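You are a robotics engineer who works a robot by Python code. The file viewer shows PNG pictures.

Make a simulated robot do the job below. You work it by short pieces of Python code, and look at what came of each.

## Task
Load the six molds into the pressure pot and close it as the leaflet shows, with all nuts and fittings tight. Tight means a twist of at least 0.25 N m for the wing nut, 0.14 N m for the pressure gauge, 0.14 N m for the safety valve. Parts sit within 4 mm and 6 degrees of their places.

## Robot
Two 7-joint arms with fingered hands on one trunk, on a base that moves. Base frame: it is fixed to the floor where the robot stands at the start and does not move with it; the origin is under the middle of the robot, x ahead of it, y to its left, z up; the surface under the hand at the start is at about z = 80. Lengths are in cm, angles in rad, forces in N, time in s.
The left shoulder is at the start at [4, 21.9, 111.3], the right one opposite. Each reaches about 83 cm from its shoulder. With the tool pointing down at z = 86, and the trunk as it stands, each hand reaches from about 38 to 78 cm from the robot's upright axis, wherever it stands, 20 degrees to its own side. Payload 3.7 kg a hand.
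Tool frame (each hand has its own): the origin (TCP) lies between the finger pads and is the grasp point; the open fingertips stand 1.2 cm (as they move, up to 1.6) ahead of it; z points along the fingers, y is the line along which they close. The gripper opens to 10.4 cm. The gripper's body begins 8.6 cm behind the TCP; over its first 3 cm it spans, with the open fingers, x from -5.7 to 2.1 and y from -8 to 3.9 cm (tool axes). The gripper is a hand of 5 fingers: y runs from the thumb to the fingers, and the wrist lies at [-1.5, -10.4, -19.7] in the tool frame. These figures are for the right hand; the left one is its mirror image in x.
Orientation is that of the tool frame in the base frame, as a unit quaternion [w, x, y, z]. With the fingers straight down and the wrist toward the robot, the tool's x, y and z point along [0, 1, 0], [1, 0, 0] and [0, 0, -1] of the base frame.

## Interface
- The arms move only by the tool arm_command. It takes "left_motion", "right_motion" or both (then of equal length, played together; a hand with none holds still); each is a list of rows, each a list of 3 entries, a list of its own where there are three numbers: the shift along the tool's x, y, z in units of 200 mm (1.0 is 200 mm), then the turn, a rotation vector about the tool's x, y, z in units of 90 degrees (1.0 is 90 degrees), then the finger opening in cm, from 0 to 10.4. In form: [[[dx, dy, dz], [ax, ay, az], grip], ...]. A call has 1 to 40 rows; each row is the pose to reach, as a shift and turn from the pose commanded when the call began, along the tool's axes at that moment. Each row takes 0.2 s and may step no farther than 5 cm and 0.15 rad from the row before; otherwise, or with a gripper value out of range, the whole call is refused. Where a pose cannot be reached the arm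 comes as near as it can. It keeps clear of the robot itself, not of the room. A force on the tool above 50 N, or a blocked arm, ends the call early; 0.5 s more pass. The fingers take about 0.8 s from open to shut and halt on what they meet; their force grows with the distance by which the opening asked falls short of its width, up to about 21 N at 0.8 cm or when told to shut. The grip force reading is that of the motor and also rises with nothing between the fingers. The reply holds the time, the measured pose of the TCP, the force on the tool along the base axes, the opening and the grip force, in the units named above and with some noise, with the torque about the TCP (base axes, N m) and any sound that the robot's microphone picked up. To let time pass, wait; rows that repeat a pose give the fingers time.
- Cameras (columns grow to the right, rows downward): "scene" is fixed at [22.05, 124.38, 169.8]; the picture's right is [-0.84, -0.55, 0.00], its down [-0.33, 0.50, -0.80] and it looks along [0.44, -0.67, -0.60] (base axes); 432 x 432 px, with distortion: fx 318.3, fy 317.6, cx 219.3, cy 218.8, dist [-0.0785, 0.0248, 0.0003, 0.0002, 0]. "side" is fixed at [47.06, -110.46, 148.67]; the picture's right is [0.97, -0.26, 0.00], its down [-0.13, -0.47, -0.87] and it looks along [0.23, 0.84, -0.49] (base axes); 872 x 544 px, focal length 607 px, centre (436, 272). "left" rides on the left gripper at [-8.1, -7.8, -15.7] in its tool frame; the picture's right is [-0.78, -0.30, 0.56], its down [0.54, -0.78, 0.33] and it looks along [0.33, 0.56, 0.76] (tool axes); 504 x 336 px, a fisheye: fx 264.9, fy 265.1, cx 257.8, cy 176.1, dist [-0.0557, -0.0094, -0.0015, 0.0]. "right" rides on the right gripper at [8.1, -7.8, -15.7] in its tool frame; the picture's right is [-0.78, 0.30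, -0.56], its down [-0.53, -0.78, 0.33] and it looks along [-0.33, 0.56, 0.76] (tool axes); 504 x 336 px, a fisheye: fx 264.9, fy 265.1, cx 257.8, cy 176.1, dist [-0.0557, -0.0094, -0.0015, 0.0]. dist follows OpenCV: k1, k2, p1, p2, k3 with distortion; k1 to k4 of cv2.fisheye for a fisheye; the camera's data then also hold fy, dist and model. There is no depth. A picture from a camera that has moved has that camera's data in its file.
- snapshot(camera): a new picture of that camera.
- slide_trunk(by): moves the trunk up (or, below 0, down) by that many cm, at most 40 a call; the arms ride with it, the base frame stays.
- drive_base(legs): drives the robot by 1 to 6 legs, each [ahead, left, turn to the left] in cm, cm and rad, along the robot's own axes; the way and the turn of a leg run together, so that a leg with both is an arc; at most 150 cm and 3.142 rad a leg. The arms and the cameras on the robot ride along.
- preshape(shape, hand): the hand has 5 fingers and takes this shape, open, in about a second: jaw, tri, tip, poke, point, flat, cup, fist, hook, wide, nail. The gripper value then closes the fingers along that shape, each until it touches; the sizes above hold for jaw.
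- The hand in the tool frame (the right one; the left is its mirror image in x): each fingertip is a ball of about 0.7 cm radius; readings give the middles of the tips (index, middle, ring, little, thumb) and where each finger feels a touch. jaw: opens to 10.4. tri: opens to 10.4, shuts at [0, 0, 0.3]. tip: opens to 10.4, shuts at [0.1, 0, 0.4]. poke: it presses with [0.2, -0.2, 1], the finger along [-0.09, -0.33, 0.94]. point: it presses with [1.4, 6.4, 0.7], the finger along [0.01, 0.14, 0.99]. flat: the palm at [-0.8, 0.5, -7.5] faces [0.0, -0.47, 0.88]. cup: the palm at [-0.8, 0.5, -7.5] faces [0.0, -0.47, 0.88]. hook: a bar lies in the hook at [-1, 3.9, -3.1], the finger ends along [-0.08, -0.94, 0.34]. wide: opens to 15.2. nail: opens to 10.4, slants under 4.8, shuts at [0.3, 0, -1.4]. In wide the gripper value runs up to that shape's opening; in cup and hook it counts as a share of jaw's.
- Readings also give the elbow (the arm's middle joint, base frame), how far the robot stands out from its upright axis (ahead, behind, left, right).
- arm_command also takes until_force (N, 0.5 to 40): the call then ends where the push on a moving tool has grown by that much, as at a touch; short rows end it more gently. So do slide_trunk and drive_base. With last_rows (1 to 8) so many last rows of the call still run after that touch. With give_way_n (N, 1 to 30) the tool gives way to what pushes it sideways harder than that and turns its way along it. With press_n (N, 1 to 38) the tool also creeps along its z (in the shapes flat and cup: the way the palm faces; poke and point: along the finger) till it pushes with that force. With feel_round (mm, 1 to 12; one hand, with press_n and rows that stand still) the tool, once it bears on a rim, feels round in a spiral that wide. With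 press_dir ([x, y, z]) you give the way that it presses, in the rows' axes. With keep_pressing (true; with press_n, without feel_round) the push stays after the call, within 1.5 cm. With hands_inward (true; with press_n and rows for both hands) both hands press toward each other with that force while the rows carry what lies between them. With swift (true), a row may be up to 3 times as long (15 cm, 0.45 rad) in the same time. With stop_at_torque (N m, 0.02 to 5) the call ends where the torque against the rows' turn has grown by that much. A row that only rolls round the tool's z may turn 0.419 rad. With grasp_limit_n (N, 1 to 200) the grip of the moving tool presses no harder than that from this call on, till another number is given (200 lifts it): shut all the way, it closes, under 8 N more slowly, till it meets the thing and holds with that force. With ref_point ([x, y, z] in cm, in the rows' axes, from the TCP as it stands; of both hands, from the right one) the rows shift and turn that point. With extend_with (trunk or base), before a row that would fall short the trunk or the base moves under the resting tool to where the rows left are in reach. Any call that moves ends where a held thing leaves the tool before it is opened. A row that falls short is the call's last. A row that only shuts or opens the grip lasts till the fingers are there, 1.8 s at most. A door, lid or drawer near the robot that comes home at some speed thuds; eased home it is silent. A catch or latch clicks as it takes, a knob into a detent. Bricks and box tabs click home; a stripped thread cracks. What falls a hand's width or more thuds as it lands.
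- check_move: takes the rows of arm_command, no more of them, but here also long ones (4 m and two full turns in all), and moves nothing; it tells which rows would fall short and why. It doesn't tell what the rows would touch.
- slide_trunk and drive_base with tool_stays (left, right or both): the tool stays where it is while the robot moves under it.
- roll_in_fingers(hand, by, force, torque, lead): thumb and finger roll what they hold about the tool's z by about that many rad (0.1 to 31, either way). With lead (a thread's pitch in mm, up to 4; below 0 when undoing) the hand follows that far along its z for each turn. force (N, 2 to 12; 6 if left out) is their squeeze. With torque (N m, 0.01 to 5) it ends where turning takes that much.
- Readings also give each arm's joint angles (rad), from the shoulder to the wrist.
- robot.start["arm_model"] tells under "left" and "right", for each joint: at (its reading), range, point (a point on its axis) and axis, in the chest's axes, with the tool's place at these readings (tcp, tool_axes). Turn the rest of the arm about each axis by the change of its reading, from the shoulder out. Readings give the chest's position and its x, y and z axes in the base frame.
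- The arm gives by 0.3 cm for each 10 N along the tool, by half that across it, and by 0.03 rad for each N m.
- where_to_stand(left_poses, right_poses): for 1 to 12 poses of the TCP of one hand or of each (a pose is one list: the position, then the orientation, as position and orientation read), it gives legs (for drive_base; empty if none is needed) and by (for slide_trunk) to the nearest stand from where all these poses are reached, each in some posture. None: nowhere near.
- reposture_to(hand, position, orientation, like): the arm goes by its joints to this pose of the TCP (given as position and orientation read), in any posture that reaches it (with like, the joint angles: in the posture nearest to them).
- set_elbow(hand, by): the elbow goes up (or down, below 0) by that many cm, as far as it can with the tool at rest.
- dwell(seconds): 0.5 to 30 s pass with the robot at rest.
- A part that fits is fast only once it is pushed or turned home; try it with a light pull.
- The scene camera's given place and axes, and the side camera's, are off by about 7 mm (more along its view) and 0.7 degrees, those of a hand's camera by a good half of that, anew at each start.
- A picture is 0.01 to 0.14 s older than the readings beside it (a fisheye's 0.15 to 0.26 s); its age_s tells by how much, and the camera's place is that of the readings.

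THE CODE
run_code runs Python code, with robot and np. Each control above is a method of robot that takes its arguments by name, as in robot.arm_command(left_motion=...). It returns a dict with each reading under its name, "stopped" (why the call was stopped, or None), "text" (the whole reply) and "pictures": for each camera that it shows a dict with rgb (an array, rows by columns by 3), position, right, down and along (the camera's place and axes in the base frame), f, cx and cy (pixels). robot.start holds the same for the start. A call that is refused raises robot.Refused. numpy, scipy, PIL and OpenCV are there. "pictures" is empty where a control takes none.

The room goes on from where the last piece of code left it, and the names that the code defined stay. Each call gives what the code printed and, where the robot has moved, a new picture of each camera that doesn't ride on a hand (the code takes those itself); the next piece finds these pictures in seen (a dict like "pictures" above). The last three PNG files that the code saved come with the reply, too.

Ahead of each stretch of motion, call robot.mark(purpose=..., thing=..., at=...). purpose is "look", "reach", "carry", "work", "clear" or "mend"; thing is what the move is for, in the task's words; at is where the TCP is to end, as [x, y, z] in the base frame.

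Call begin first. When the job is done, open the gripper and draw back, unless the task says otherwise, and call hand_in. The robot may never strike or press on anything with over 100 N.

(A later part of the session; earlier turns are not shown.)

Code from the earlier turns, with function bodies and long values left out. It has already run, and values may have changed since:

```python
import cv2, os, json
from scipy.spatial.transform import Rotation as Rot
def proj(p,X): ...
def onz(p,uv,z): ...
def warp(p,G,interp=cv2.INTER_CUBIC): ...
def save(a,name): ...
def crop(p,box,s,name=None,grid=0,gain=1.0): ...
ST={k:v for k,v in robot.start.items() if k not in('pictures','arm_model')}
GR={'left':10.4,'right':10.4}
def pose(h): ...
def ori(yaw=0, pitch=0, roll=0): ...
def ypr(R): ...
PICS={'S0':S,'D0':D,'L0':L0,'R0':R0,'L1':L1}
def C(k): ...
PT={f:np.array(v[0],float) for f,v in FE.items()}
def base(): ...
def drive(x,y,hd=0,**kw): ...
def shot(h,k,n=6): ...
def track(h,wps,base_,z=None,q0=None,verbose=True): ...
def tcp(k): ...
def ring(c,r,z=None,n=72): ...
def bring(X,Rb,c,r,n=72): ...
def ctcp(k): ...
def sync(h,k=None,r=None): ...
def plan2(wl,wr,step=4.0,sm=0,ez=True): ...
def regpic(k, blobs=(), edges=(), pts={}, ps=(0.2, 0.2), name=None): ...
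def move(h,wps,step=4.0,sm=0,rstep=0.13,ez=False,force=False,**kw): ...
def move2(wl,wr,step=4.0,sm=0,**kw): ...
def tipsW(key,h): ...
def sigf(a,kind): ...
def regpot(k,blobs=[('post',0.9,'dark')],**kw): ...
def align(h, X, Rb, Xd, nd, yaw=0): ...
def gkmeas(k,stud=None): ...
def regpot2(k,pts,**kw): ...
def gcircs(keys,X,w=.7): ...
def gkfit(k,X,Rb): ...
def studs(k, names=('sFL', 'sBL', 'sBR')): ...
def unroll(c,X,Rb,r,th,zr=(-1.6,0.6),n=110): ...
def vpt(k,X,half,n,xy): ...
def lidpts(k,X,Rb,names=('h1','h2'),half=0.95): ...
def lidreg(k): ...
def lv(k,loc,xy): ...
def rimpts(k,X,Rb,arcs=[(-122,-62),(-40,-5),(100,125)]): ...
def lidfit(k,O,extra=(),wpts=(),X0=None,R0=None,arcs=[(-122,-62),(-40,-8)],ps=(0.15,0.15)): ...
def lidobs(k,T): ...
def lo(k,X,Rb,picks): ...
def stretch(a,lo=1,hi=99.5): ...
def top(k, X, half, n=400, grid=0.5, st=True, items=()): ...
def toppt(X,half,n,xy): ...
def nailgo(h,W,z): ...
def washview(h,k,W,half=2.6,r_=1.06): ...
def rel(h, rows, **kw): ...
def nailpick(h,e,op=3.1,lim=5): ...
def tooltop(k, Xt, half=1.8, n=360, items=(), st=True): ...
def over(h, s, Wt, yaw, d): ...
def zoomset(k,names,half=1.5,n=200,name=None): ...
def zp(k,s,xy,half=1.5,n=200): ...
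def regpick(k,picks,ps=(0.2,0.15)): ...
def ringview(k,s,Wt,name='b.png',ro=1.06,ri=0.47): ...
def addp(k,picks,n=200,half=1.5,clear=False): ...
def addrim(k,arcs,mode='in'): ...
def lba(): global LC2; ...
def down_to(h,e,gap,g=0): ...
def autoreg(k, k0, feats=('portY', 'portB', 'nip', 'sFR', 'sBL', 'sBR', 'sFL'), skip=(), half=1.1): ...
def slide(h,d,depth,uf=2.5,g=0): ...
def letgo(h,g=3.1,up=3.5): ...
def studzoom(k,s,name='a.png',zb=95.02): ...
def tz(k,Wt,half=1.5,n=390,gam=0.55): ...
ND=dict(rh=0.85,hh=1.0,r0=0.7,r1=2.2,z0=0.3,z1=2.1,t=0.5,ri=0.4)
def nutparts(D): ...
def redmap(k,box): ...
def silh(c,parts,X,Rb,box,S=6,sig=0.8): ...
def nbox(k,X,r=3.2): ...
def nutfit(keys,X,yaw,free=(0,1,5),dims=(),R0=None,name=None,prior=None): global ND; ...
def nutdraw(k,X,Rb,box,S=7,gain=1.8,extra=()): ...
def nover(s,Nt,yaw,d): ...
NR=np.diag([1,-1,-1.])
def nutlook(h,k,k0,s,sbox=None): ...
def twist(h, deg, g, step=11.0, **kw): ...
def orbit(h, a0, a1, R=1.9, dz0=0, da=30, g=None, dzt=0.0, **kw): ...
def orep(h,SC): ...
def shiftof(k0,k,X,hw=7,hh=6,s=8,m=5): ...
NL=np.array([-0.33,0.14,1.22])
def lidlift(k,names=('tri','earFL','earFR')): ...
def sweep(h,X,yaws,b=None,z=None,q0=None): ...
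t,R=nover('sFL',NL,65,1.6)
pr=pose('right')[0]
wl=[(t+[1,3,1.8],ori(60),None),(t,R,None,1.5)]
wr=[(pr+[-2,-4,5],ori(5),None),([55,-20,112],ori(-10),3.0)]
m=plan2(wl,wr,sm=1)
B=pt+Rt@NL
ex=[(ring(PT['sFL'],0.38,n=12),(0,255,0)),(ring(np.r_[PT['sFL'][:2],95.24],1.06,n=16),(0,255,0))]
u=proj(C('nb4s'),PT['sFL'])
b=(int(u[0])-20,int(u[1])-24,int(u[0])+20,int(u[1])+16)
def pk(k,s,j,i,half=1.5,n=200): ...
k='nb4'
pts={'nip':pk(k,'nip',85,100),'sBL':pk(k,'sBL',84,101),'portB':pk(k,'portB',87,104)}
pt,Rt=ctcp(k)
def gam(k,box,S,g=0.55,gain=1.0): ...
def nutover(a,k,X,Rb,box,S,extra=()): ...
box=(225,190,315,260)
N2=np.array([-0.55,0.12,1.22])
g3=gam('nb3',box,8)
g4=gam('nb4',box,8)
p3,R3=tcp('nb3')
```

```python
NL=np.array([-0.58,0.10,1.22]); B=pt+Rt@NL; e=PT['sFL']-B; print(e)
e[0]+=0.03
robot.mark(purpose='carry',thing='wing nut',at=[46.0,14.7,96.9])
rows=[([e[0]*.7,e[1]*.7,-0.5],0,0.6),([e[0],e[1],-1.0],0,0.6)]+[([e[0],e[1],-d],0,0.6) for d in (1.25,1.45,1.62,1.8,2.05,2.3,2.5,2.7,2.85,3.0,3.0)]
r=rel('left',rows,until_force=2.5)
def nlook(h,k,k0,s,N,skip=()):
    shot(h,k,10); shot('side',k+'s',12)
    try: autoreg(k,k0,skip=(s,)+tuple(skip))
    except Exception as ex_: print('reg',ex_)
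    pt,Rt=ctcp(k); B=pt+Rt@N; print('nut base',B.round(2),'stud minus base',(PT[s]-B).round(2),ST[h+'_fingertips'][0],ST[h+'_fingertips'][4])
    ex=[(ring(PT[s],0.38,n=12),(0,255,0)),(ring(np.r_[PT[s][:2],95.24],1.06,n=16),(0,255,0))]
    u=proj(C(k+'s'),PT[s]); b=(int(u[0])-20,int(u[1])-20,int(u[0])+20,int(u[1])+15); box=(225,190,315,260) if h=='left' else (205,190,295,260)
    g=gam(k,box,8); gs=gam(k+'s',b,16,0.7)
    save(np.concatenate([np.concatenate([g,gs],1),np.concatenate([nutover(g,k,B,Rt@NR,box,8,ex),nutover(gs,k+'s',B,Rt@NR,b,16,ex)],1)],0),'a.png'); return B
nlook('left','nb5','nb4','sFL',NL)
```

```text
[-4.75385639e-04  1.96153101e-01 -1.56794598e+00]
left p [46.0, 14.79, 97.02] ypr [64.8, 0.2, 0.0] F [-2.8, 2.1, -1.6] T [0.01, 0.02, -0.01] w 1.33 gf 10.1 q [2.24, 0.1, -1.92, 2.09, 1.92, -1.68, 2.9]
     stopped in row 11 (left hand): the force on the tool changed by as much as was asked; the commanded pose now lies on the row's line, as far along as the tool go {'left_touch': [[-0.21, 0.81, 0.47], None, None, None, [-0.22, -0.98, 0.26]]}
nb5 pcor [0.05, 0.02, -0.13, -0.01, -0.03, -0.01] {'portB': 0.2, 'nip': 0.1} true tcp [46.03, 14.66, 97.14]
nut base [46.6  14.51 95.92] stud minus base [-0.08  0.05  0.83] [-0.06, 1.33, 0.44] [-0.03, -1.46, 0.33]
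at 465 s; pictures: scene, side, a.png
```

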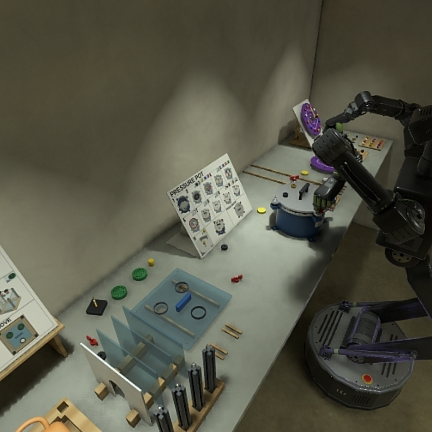

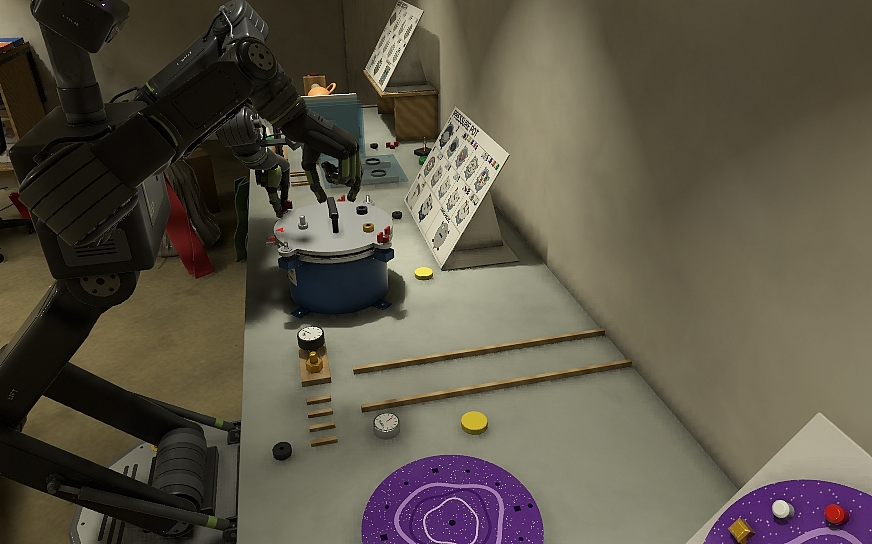

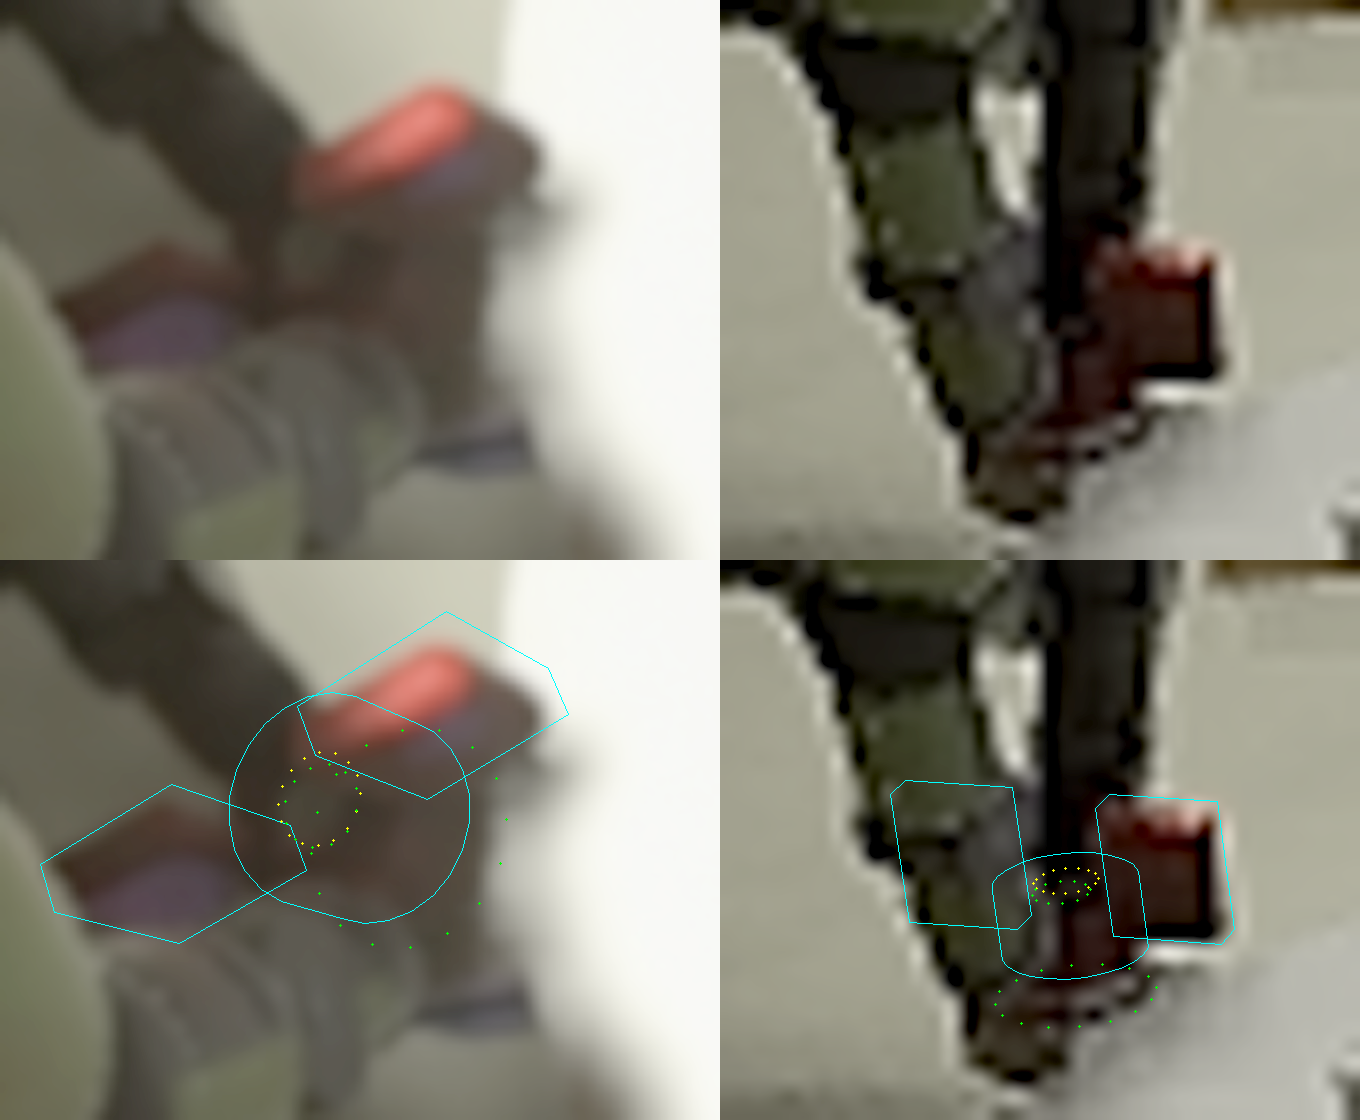

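```python
robot.mark(purpose='work',thing='wing nut',at=[46.9,14.7,96.9])
def twrows(deg,g,step,c=(0,0)):
    n=int(np.ceil(abs(deg)/step)); a=[deg*(i+1)/n for i in range(n)]+[deg]; c=np.r_[c[:2],0]
    return [[((c-Rot.from_rotvec([0,0,np.radians(x)]).as_matrix()@c)/20).tolist(),[0,0,x/90],float(g)] for x in a]
print(robot.check_move(left_motion=twrows(130,0.6,8,(-0.52,0.05)))['text'][:600])
res=track('left',[(pose('left')[0],ori(y)) for y in (65,30,0,-30,-65)],base())
```

```text
every row is in reach
left fingertips at the last pose, as now bent (base frame): [[47.5, 13.6, 96.6], [47.6, 15.4, 102.9], [49.1, 16.3, 103.6], [50.1, 16.9, 104.1], [46.4, 16.1, 96.7]]
   l [46.0, 14.8, 97.0] [65.0, -0.0, 0.0] err 0.0 [2.23, 0.08, -1.93, 2.06, 1.91, -1.68, 2.89] el [42.0, 32.0, 130.0]
   l [46.0, 14.8, 97.0] [30.0, -0.0, 0.0] err 0.0 [2.25, 0.22, -1.89, 2.3, 1.59, -1.55, 2.49] el [42.0, 36.0, 130.0]
   l [46.0, 14.8, 97.0] [-0.0, -0.0, 0.0] err 0.0 [2.24, 0.42, -1.91, 2.45, 1.33, -1.35, 2.05] el [40.0, 42.0, 129.0]
   l [46.0, 14.8, 97.0] [-30.0, -0.0, 0.0] err 0.0 [2.21, 0.65, -1.95, 2.47, 1.23, -1.03, 1.45] el [38.0, 49.0, 126.0]
   l [46.0, 14.8, 97.0] [-65.0, -0.0, 0.0] err 0.0 [2.11, 0.81, -1.94, 2.34, 1.6, -0.74, 0.43] el [37.0, 53.0, 123.0]
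at 465 s; pictures: scene, side
```

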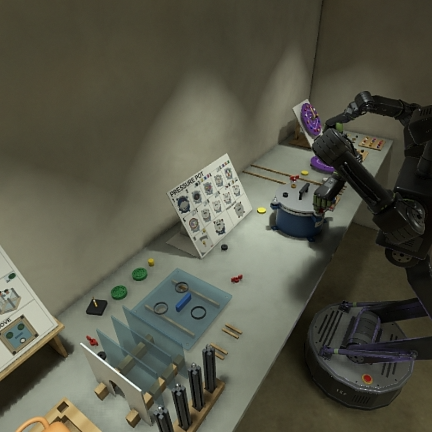

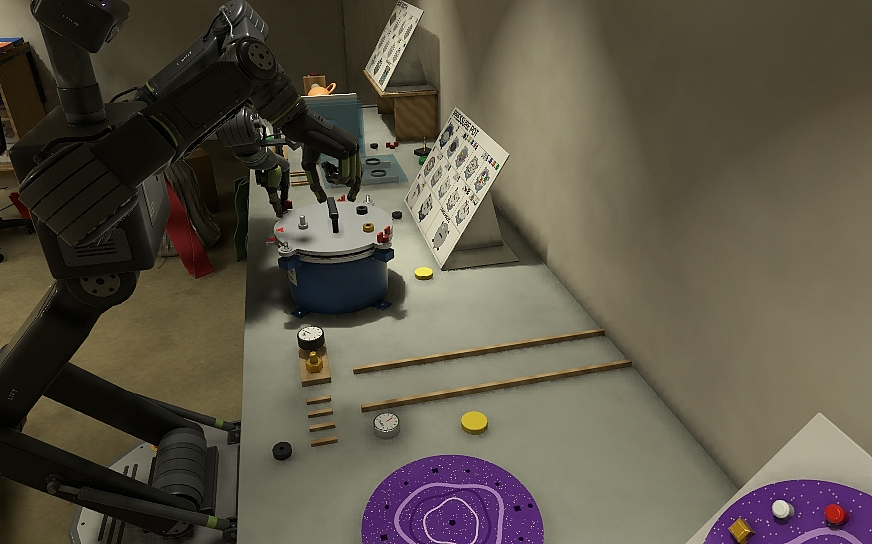

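```python
r=twist('left',120,0.6,step=10,ref_point=[-0.5,0.05,0],press_n=2.5)
print(r['text'].split('\n')[0][:300])
nlook('left','nb6','nb5','sFL',NL)
lidlift('nb6s')
```

```text
left p [46.91, 14.91, 96.91] ypr [-55.0, 0.1, -0.0] F [-0.6, 1.5, 2.8] T [0.0, -0.01, 0.02] w 1.34 gf 9.9 q [2.1, 0.82, -1.92, 2.39, 1.44, -0.82, 0.72]
      {'left_touch': [[-0.35, 0.86, 0.24], None, None, None, [-0.26, -0.83, 0.28]]}
turned 119.9 dz -0.11
clock: 467.6
nb6 pcor [0.0, 0.0, 0.0, 0.0, 0.0, 0.0] {} true tcp [46.89, 14.89, 96.92]
nut base [46.48 14.47 95.7 ] stud minus base [0.04 0.08 1.05] [-0.14, 1.19, 0.29] [-0.1, -1.38, 0.25]
nb6s {'tri': (0.02, 0.11, 0.9), 'earFL': (-1.03, -1.05, 0.27), 'earFR': (0.02, 0.05, 0.89)}
at 468 s; pictures: scene, side, a.png
```

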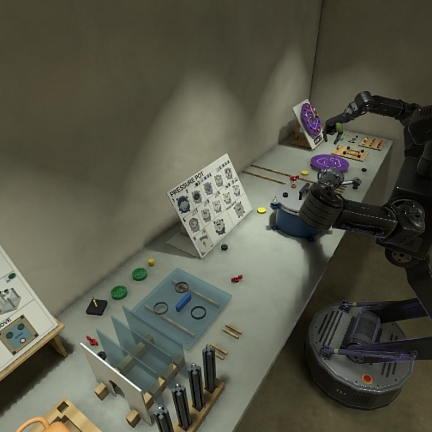

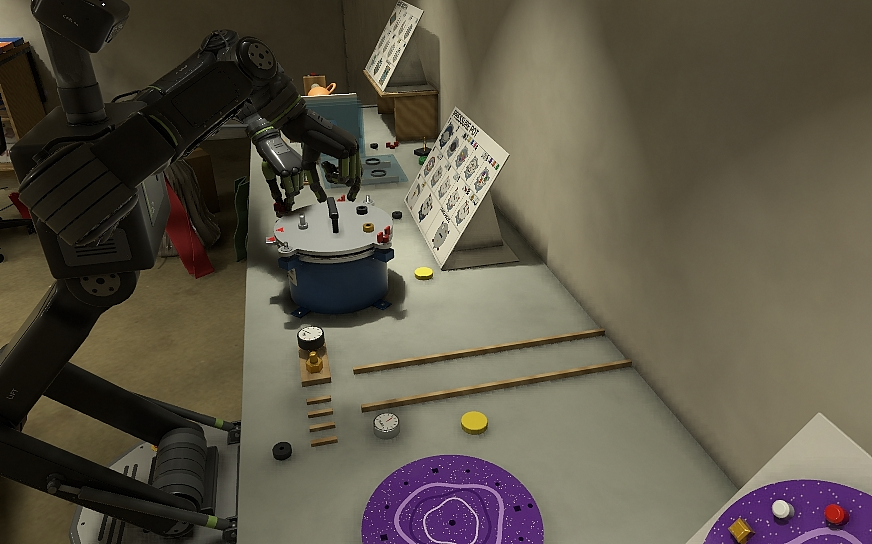

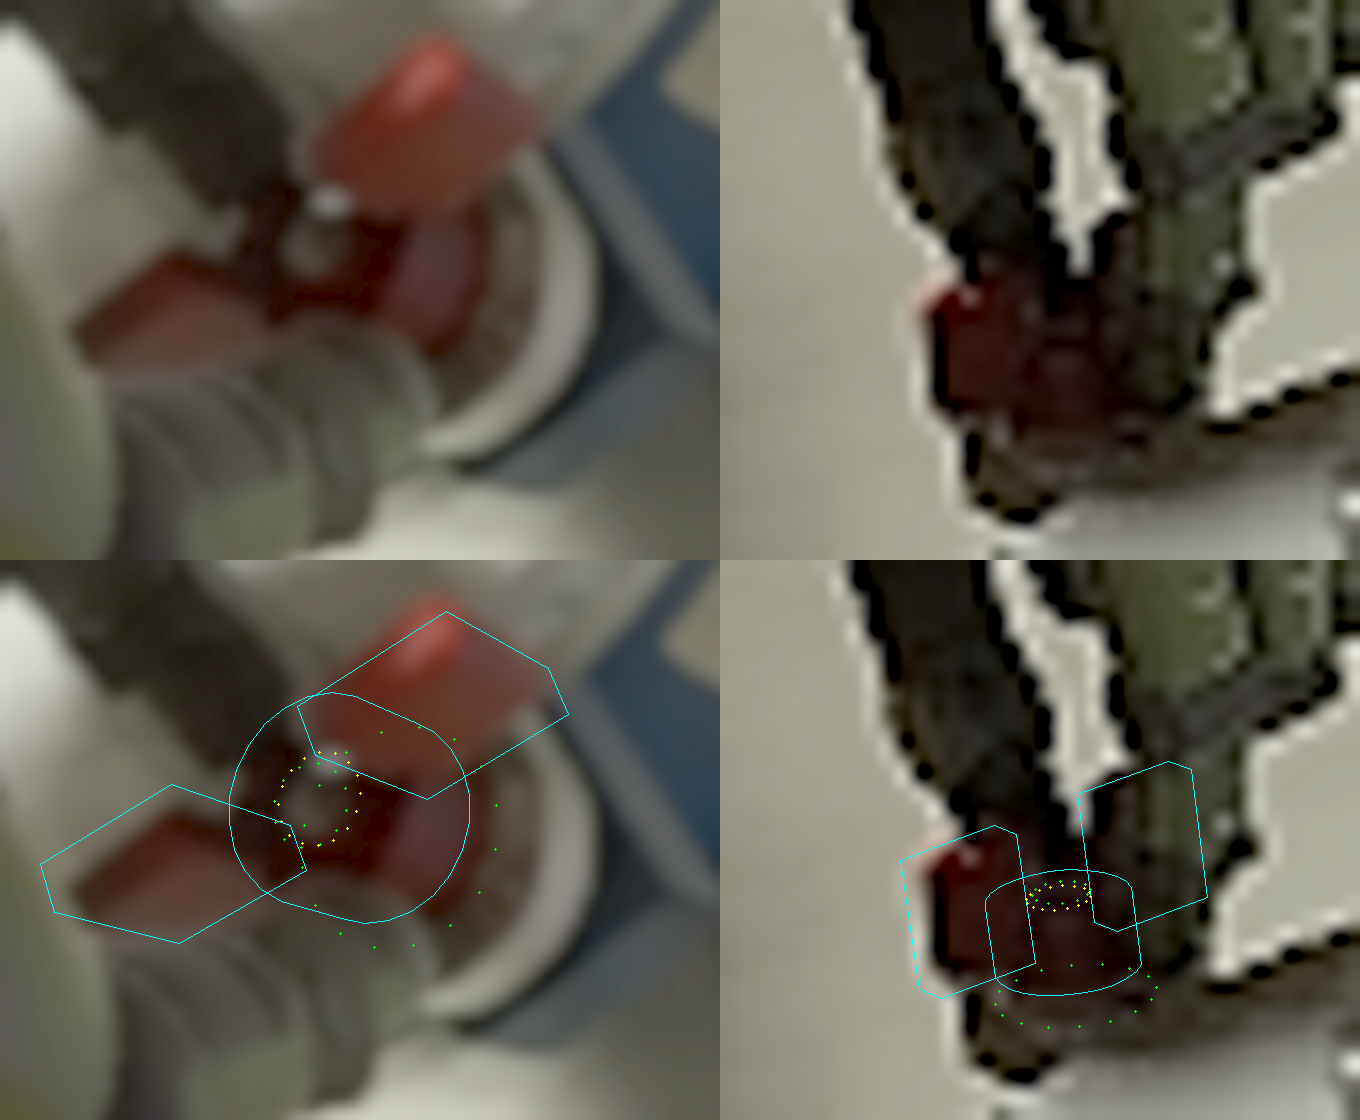

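```python
def tospin(h,c,dz=0.3,R=1.9,g=5.2):
    # from a pinch on the hub (axis at c in the tool) to the index at radius R; returns the TCP's orbit centre
    p,Rt=pose(h); it=np.array([0.05 if h=='right' else -0.05,3.3]); d=Rt@np.r_[c[0]-it[0],c[1]-it[1]+R,0]; d[2]=dz
    r=rel(h,[([0,0,0.08],0,3.6),(d*0.45,0,g),(d*0.9,0,g),(d,0,g)])
    p,Rt=pose(h); a=ypr(Rt)[0]; return p-R*np.array([np.cos(np.radians(a)),np.sin(np.radians(a)),0]),a
SCb,a0=tospin('left',(-0.55,-0.03))
print(ST['left_fingertips'][0],a0); pt,Rt=pose('left'); print('index',(pt+Rt@ST['left_fingertips'][0]).round(2),'radius',np.linalg.norm((pt+Rt@ST['left_fingertips'][0]-PT['sFL'])[:2]))
shot('left','nb7',8); crop(PICS['nb7'],(200,150,330,270),6,'b.png',gain=1.3)
Xn,Rn,_=nutfit(['nb7'],np.r_[PT['sFL'][:2],95.9],43,free=(0,1,5),name='c.png')
pt,Rt=tcp('nb7'); print('in tool',(Rt.T@(Xn-pt)).round(2))
```

```text
left p [45.63, 15.82, 97.09] ypr [-55.0, 0.1, 0.1] F [0.0, 0.0, 0.4] T [-0.01, -0.05, 0.01] w 5.13 gf 0.0 q [2.12, 0.87, -1.91, 2.44, 1.44, -0.84, 0.73]
[-0.08, 3.2, 0.32] -54.95
index [47.41 13.16 96.78] radius 1.6559312934880888
nut [46.04 14.66 95.9 ] zyx [40.2  0.   0. ] {} rms 0.165
in tool [-0.38  1.25  1.24]
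at 470 s; pictures: scene, side, b.png, c.png
```

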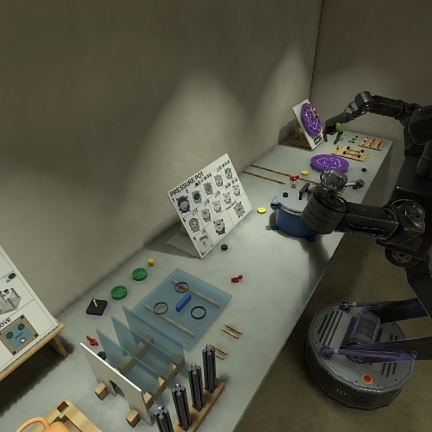

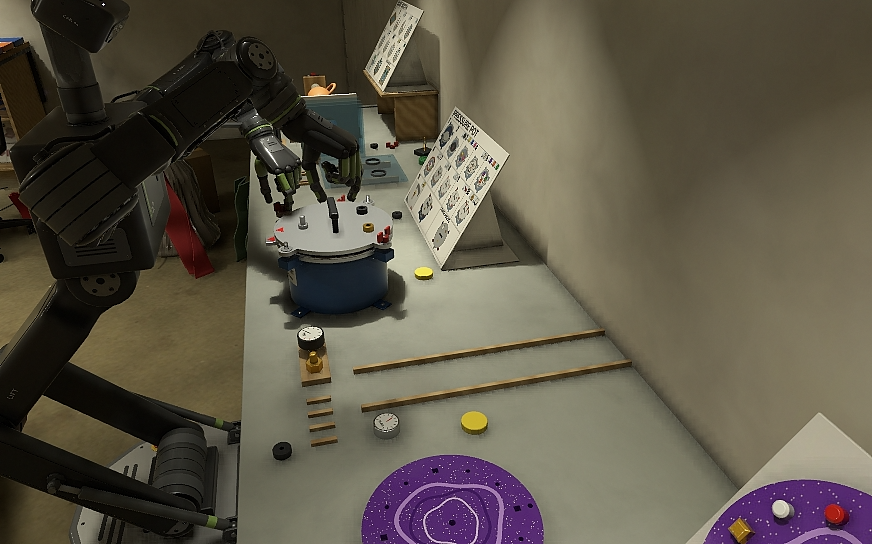

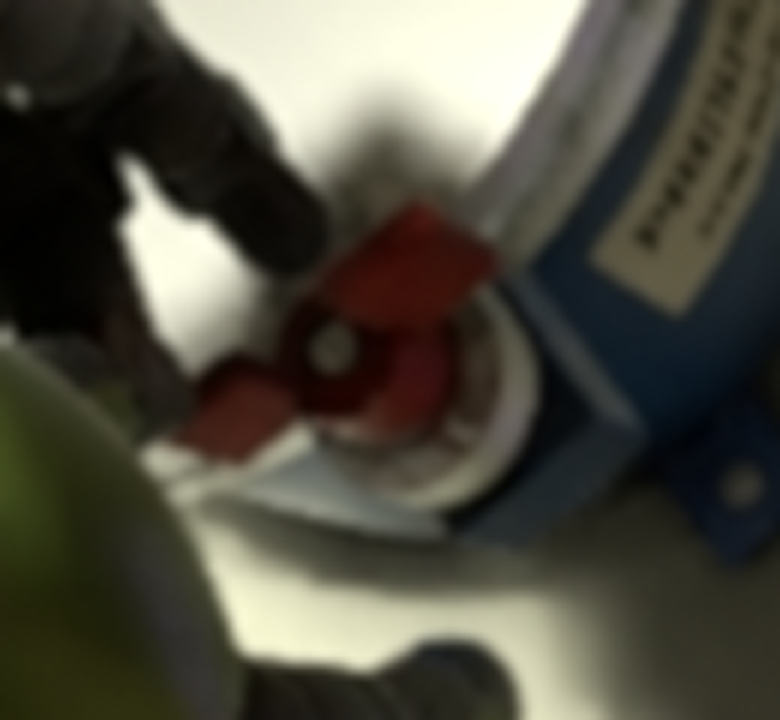

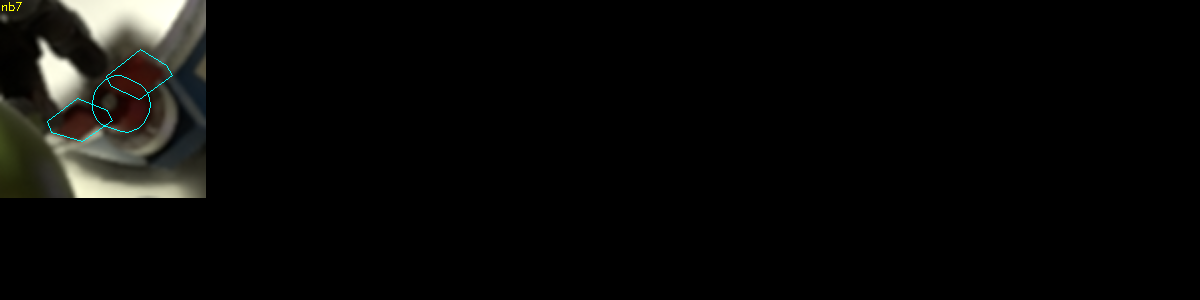

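```python
S=onz(C('nb7'),np.array([200+335/6-0.5,150+350/6-0.5]),96.75).ravel(); st=Rt.T@(S-pt); print('stud in tool',st.round(2))
def orbit2(h,st,turn,R=1.9,da=30,dzt=-0.09,dz0=0,**kw):
    # st: the stud's axis in the tool frame now; the index circles it clockwise by turn degrees
    p,Rt=pose(h); it=np.array([0.05 if h=='right' else -0.07,3.25,0]); v=Rt@(it-np.r_[st[:2],0]); v[2]=0
    a0=np.degrees(np.arctan2(v[1],v[0])); P=lambda a:R*np.array([np.cos(np.radians(a)),np.sin(np.radians(a)),0])
    n=int(np.ceil(turn/da)); rows=[(P(a0-turn*i/n)-v+[0,0,dz0+dzt*turn*i/n/360],0,GR[h]) for i in range(1,n+1)]; rows.append(rows[-1])
    print('start angle',round(a0),'radius',round(np.linalg.norm(v),2)); SC=p-v
    r=rel(h,rows,**kw); print(r['stopped'] and r['stopped'][:40]); orep(h,SC); return SC
SCb=orbit2('left',[-0.25,1.3],1080,until_force=7.5,dz0=0.05)
shot('left','nb8',8); shot('side','nb8s',12); lidlift('nb8s',('tri','earFR','nip'))
u=proj(C('nb8'),PT['sFL']); crop(PICS['nb8'],(int(u[0])-50,int(u[1])-50,int(u[0])+50,int(u[1])+50),7,'a.png',gain=1.3)
crop(PICS['nb8s'],(255,190,405,275),7,'b.png',gain=1.3)
```

```text
stud in tool [-0.13  1.38  0.39]
start angle -50 radius 1.96
left p [43.56, 15.76, 97.18] ypr [-54.9, 0.1, 0.0] F [1.9, -0.3, 0.5] T [-0.05, 0.0, 0.06] w 5.57 gf 0.0 q [2.13, 0.88, -1.89, 2.51, 1.42, -0.86, 0.81]
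      {'left_touch': [[0.05, 3.13, 0.37], None, None, None, None], 'left hand out of reach, approached as far as the arm can': 'row 3 (row 3: joint 4 at its end (1 is at the shoulder); short by 0.7 cm and 0.0 rad)'}
None
clock 471.0 angle -117.3 R 1.75 Ft 1.8 tips [0.01, 3.62, 0.44]
nb8s {'tri': (0.02, 0.11, 0.9), 'earFR': (0.05, 0.05, 0.91), 'nip': (0.03, 0.08, 0.86)}
at 471 s; pictures: scene, side, a.png, b.png
```

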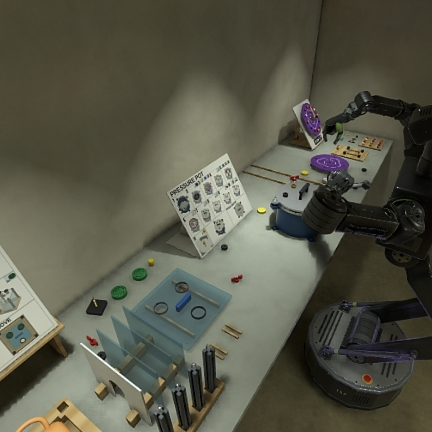

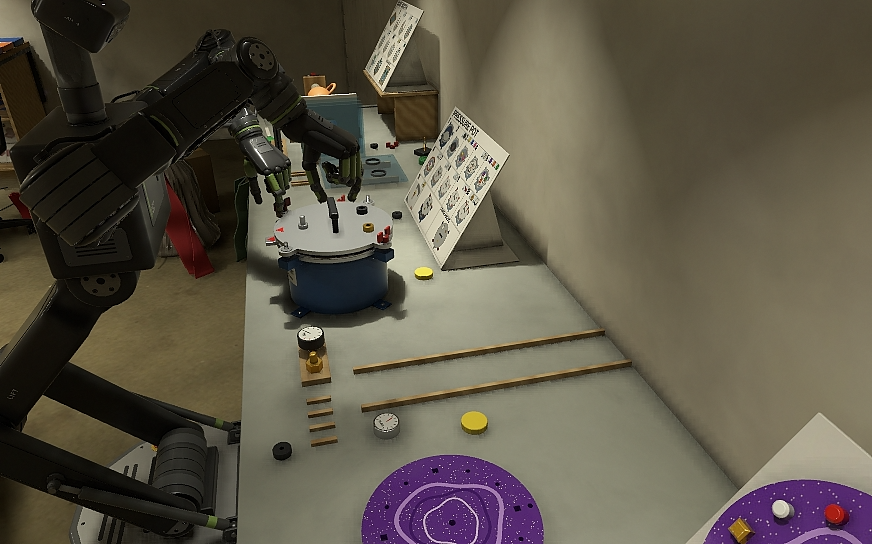

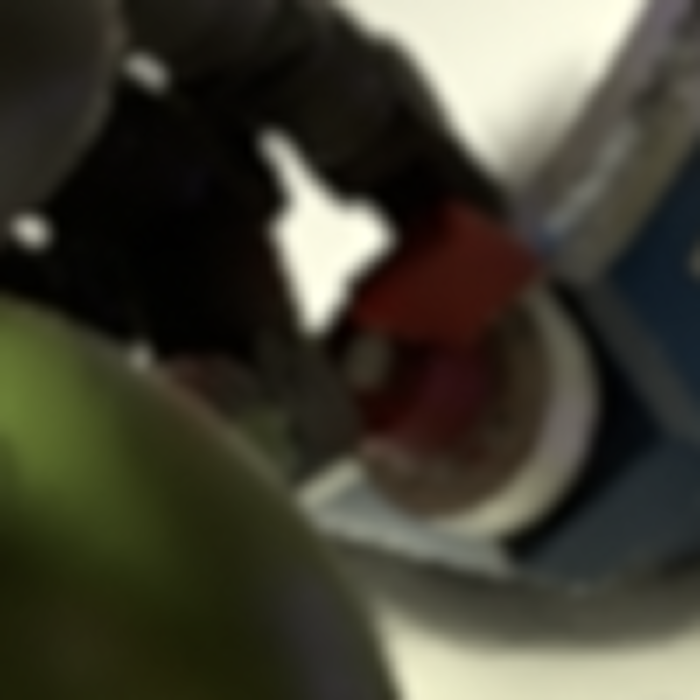

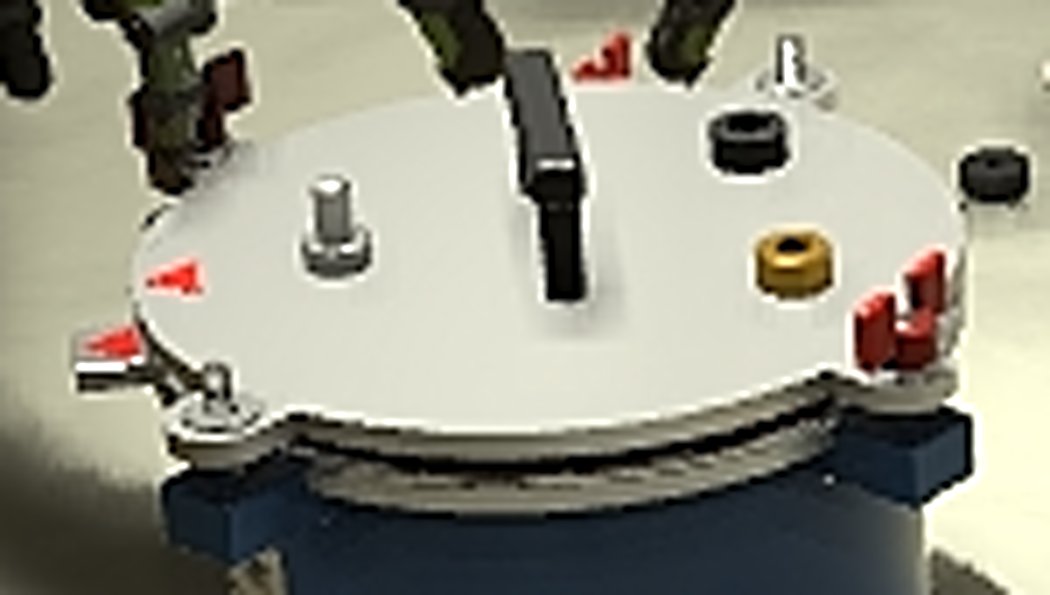

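```python
pl0=pose('left')[0].copy()
r=drive(5.9,9.3,0,tool_stays='left'); sync('left',r=r); sync('right',r=r)
print(pose('left')[0]-pl0)
shot('left','nb9',8); crop(PICS['nb9'],(200,150,330,270),6,'a.png',gain=1.5)
print(ST['left_fingertips'][0])
```

```text
base [6.04, 9.07, -0.009] chest [6.09, 8.89, 111.12]
left p [43.5, 15.75, 97.01] ypr [-54.8, -0.0, 0.0] F [0.6, -0.9, 0.3] T [0.0, 0.04, -0.01] w 5.1 gf 0.0 q [2.08, 0.84, -1.91, 2.27, 1.53, -0.82, 0.55]
right p [47.8, -20.09, 111.94] ypr [-9.7, -0.0, 0.0] F [-0.3, 0.2, 0.4] T [-0.02, -0.02, 0.03] w 2.88 gf 0.0 q [2.56, 1.13, -1.98, 2.06, -1.55, 1.5, -2.11]
      {'left_touch': [[0.16, 2.58, 0.37], None, None, None, None]}
[-0.13017383 -0.00245478 -0.10186235]
[0.02, 3.21, 0.43]
at 474 s; pictures: scene, side, a.png
```

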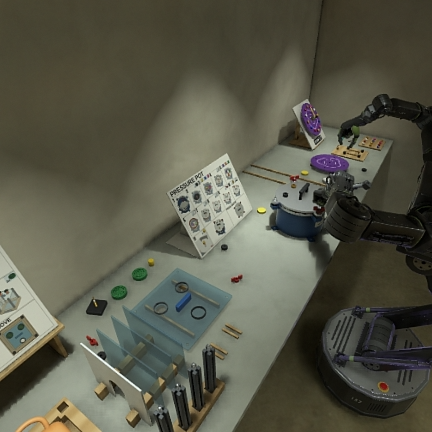

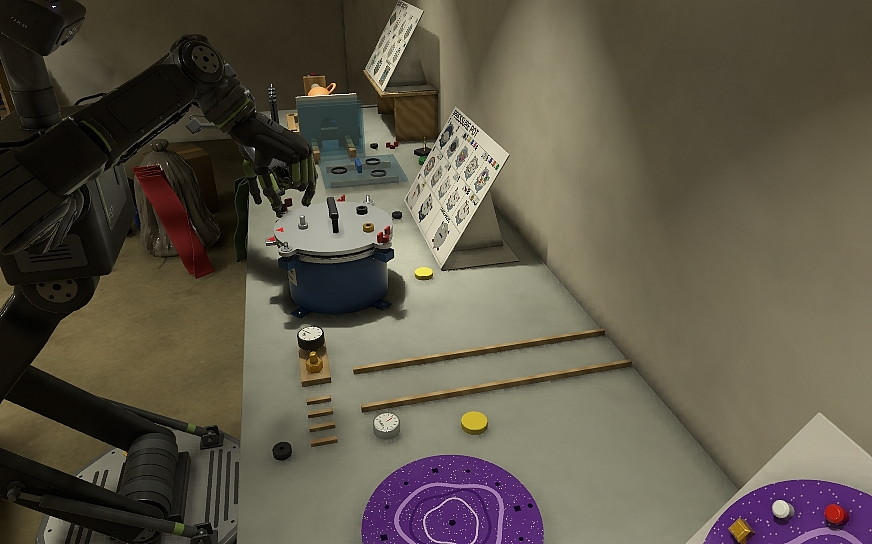

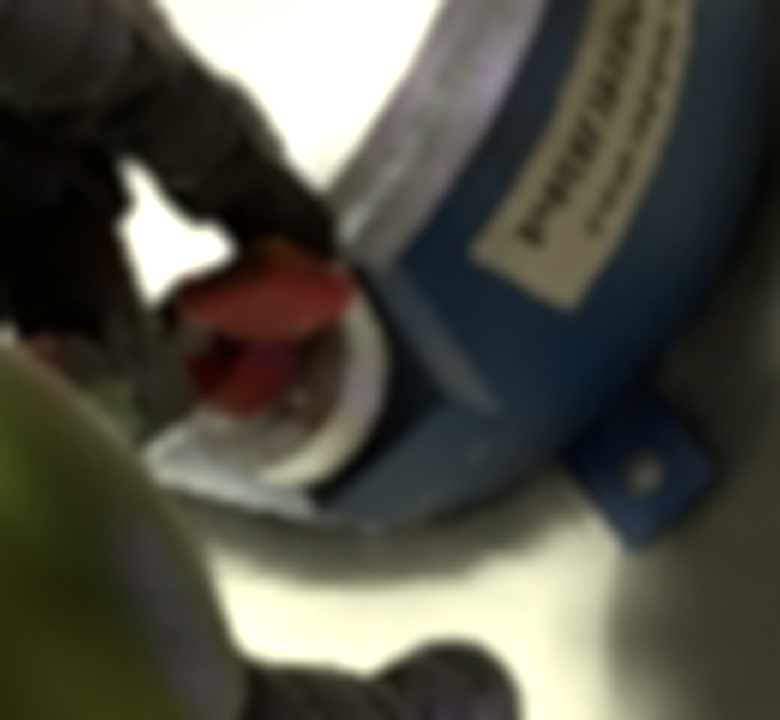

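```python
def match(k0,k,X,half=0.9,m=0.6,res=0.02):
    def patch(kk,hf):
        n=int(round(hf/res)); xs=np.linspace(n*res,-n*res,2*n+1); G=np.stack(list(np.meshgrid(X[0]+xs,X[1]+xs,indexing='ij'))+[np.full((2*n+1,2*n+1),X[2])],-1); return warp(C(kk),G).astype(np.float32)
    A=patch(k0,half); B=patch(k,half+m); M=cv2.matchTemplate(B,A,cv2.TM_CCOEFF_NORMED); i,j=np.unravel_index(M.argmax(),M.shape); n=int(round(m/res))
    return np.array([-(i-n)*res,-(j-n)*res,0]),float(M.max())
Xe=onz(C('nb7'),np.array([200+520/6,150+420/6]),94.9).ravel(); d,sc=match('nb7','nb9',Xe); print(Xe,d,sc)
pt,Rt=tcp('nb9'); st=Rt.T@(S+d-pt); print('stud in tool',st.round(2))
_rel=rel
def relrows(h,rows):
    p,R=pose(h); return [[(R.T@np.array(d,float)/20).tolist(),(R.T@np.array([0,0,np.radians(a)])/(np.pi/2)).tolist(),float(g)] for d,a,g in rows]
def rel(h,rows,**kw):
    t=robot.check_move(**{h+'_motion':relrows(h,rows)})['text']
    if 'every row is in reach' not in t: raise RuntimeError(t[:500])
    return _rel(h,rows,**kw)
assert sc>0.85
SCb=orbit2('left',st+[-0.05,-0.08,0],1020,until_force=7.5,dz0=0.15)
shot('left','nb10',8); shot('side','nb10s',12); lidlift('nb10s',('tri','earFR','nip'))
u=proj(C('nb10'),PT['sFL']); crop(PICS['nb10'],(int(u[0])-50,int(u[1])-50,int(u[0])+50,int(u[1])+50),7,'a.png',gain=1.3)
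crop(PICS['nb10s'],(255,190,405,275),7,'b.png',gain=1.3)
```

```text
[44.58372634 15.07276143 94.9       ] [ 0.06 -0.14  0.  ] 0.9546345472335815
stud in tool [1.77 2.71 0.4 ]
start angle -126 radius 1.9
left p [46.2, 18.3, 97.23] ypr [-54.9, 0.3, 0.0] F [1.2, 4.7, 1.2] T [-0.09, -0.01, 0.1] w 5.61 gf 0.1 q [2.05, 0.9, -1.92, 2.18, 1.61, -0.82, 0.36]
     stopped in row 32 (left hand): the force on the tool changed by as much as was asked; the commanded pose now lies on the row's line, as far along as the tool go {'left_touch': [[-0.48, 4.49, -0.67], None, None, None, None]}
stopped in row 32 (left hand): the force
clock 486.7 angle 31.1 R 1.93 Ft 3.4 tips [0.09, 3.66, 0.34]
nb10s {'tri': (0.15, -0.0, 0.97), 'earFR': (0.07, -0.03, 0.85), 'nip': (0.15, -0.03, 0.92)}
at 487 s; pictures: scene, side, a.png, b.png
```

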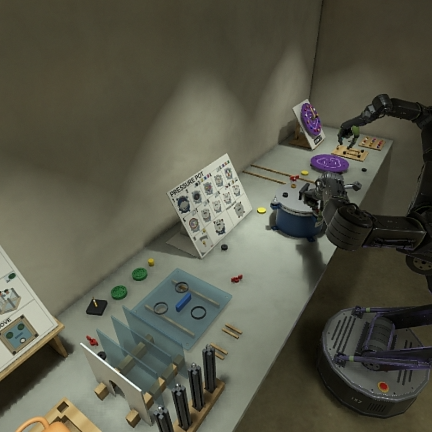

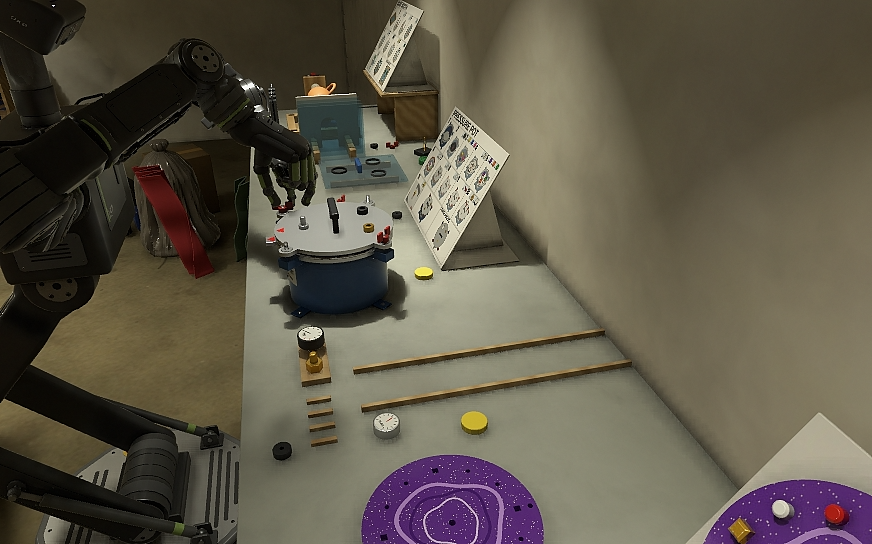

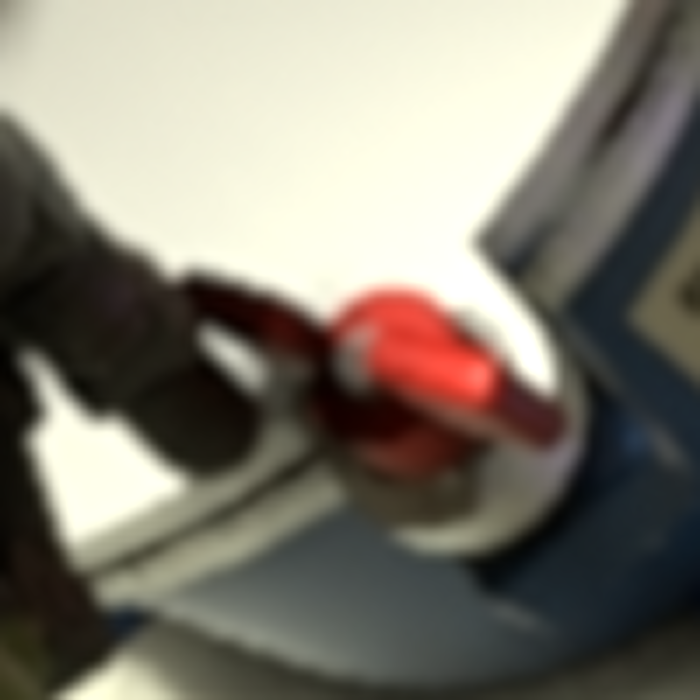

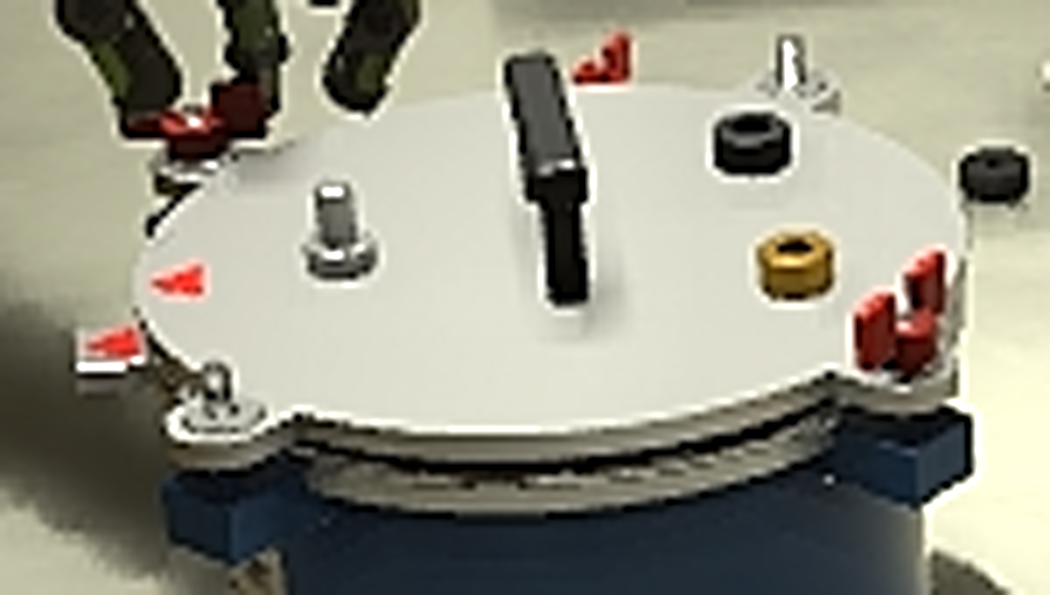

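```python
XC=np.array([62.58,51.47,79.9]); R=ori(-32); t=XC+[0,0,4.6]-R@np.r_[-0.08,0,0]
robot.mark(purpose='reach',thing='wing nut',at=t.tolist())
p,R0=pose('left')
r=move('left',[(p+[0.1,0.6,0.5],None,None,1.0),(p+[0,1.0,3.2],None,None,2.7),([52,30,101],ori(-45),4.0),(t+[-1.5,-3,7],R,3.0),(t,R,3.0,2.5)],sm=1,ez=True)
shot('left','nc1',8); shot('side','nc1s',12); lidlift('nc1s',('tri','earFR','nip'))
XC,RC,_=nutfit(['nc1'],XC,58,free=(0,1,5),name='c.png')
pt,Rt=tcp('nc1'); nb=Rt.T@(XC-pt); print('nut in tool',nb.round(2),ST['left_fingertips'])
save(PICS['nc1']['rgb'],'a.png'); crop(PICS['nc1s'],(255,190,405,275),7,'b.png',gain=1.3)
```

```text
left p [62.78, 51.49, 84.46] ypr [-32.0, -0.3, -0.0] F [-0.2, 0.7, 0.9] T [0.02, 0.03, -0.01] w 3.14 gf 0.0 q [1.63, 1.11, -1.9, 1.2, 2.1, -0.78, -0.69]
nc1s {'tri': (0.15, -0.0, 0.97), 'earFR': (0.07, -0.03, 0.88), 'nip': (0.15, -0.0, 0.93)}
nut [62.79 51.44 79.9 ] zyx [57.5  0.   0. ] {} rms 0.054
nut in tool [-0.12  0.12  4.57] [[0.01, 2.21, 0.45], [0.81, -0.4, -4.65], [2.48, -0.69, -5.57], [3.59, -0.74, -6.17], [0.02, -2.31, 0.26]]
at 491 s; pictures: scene, side, c.png, a.png, b.png
```

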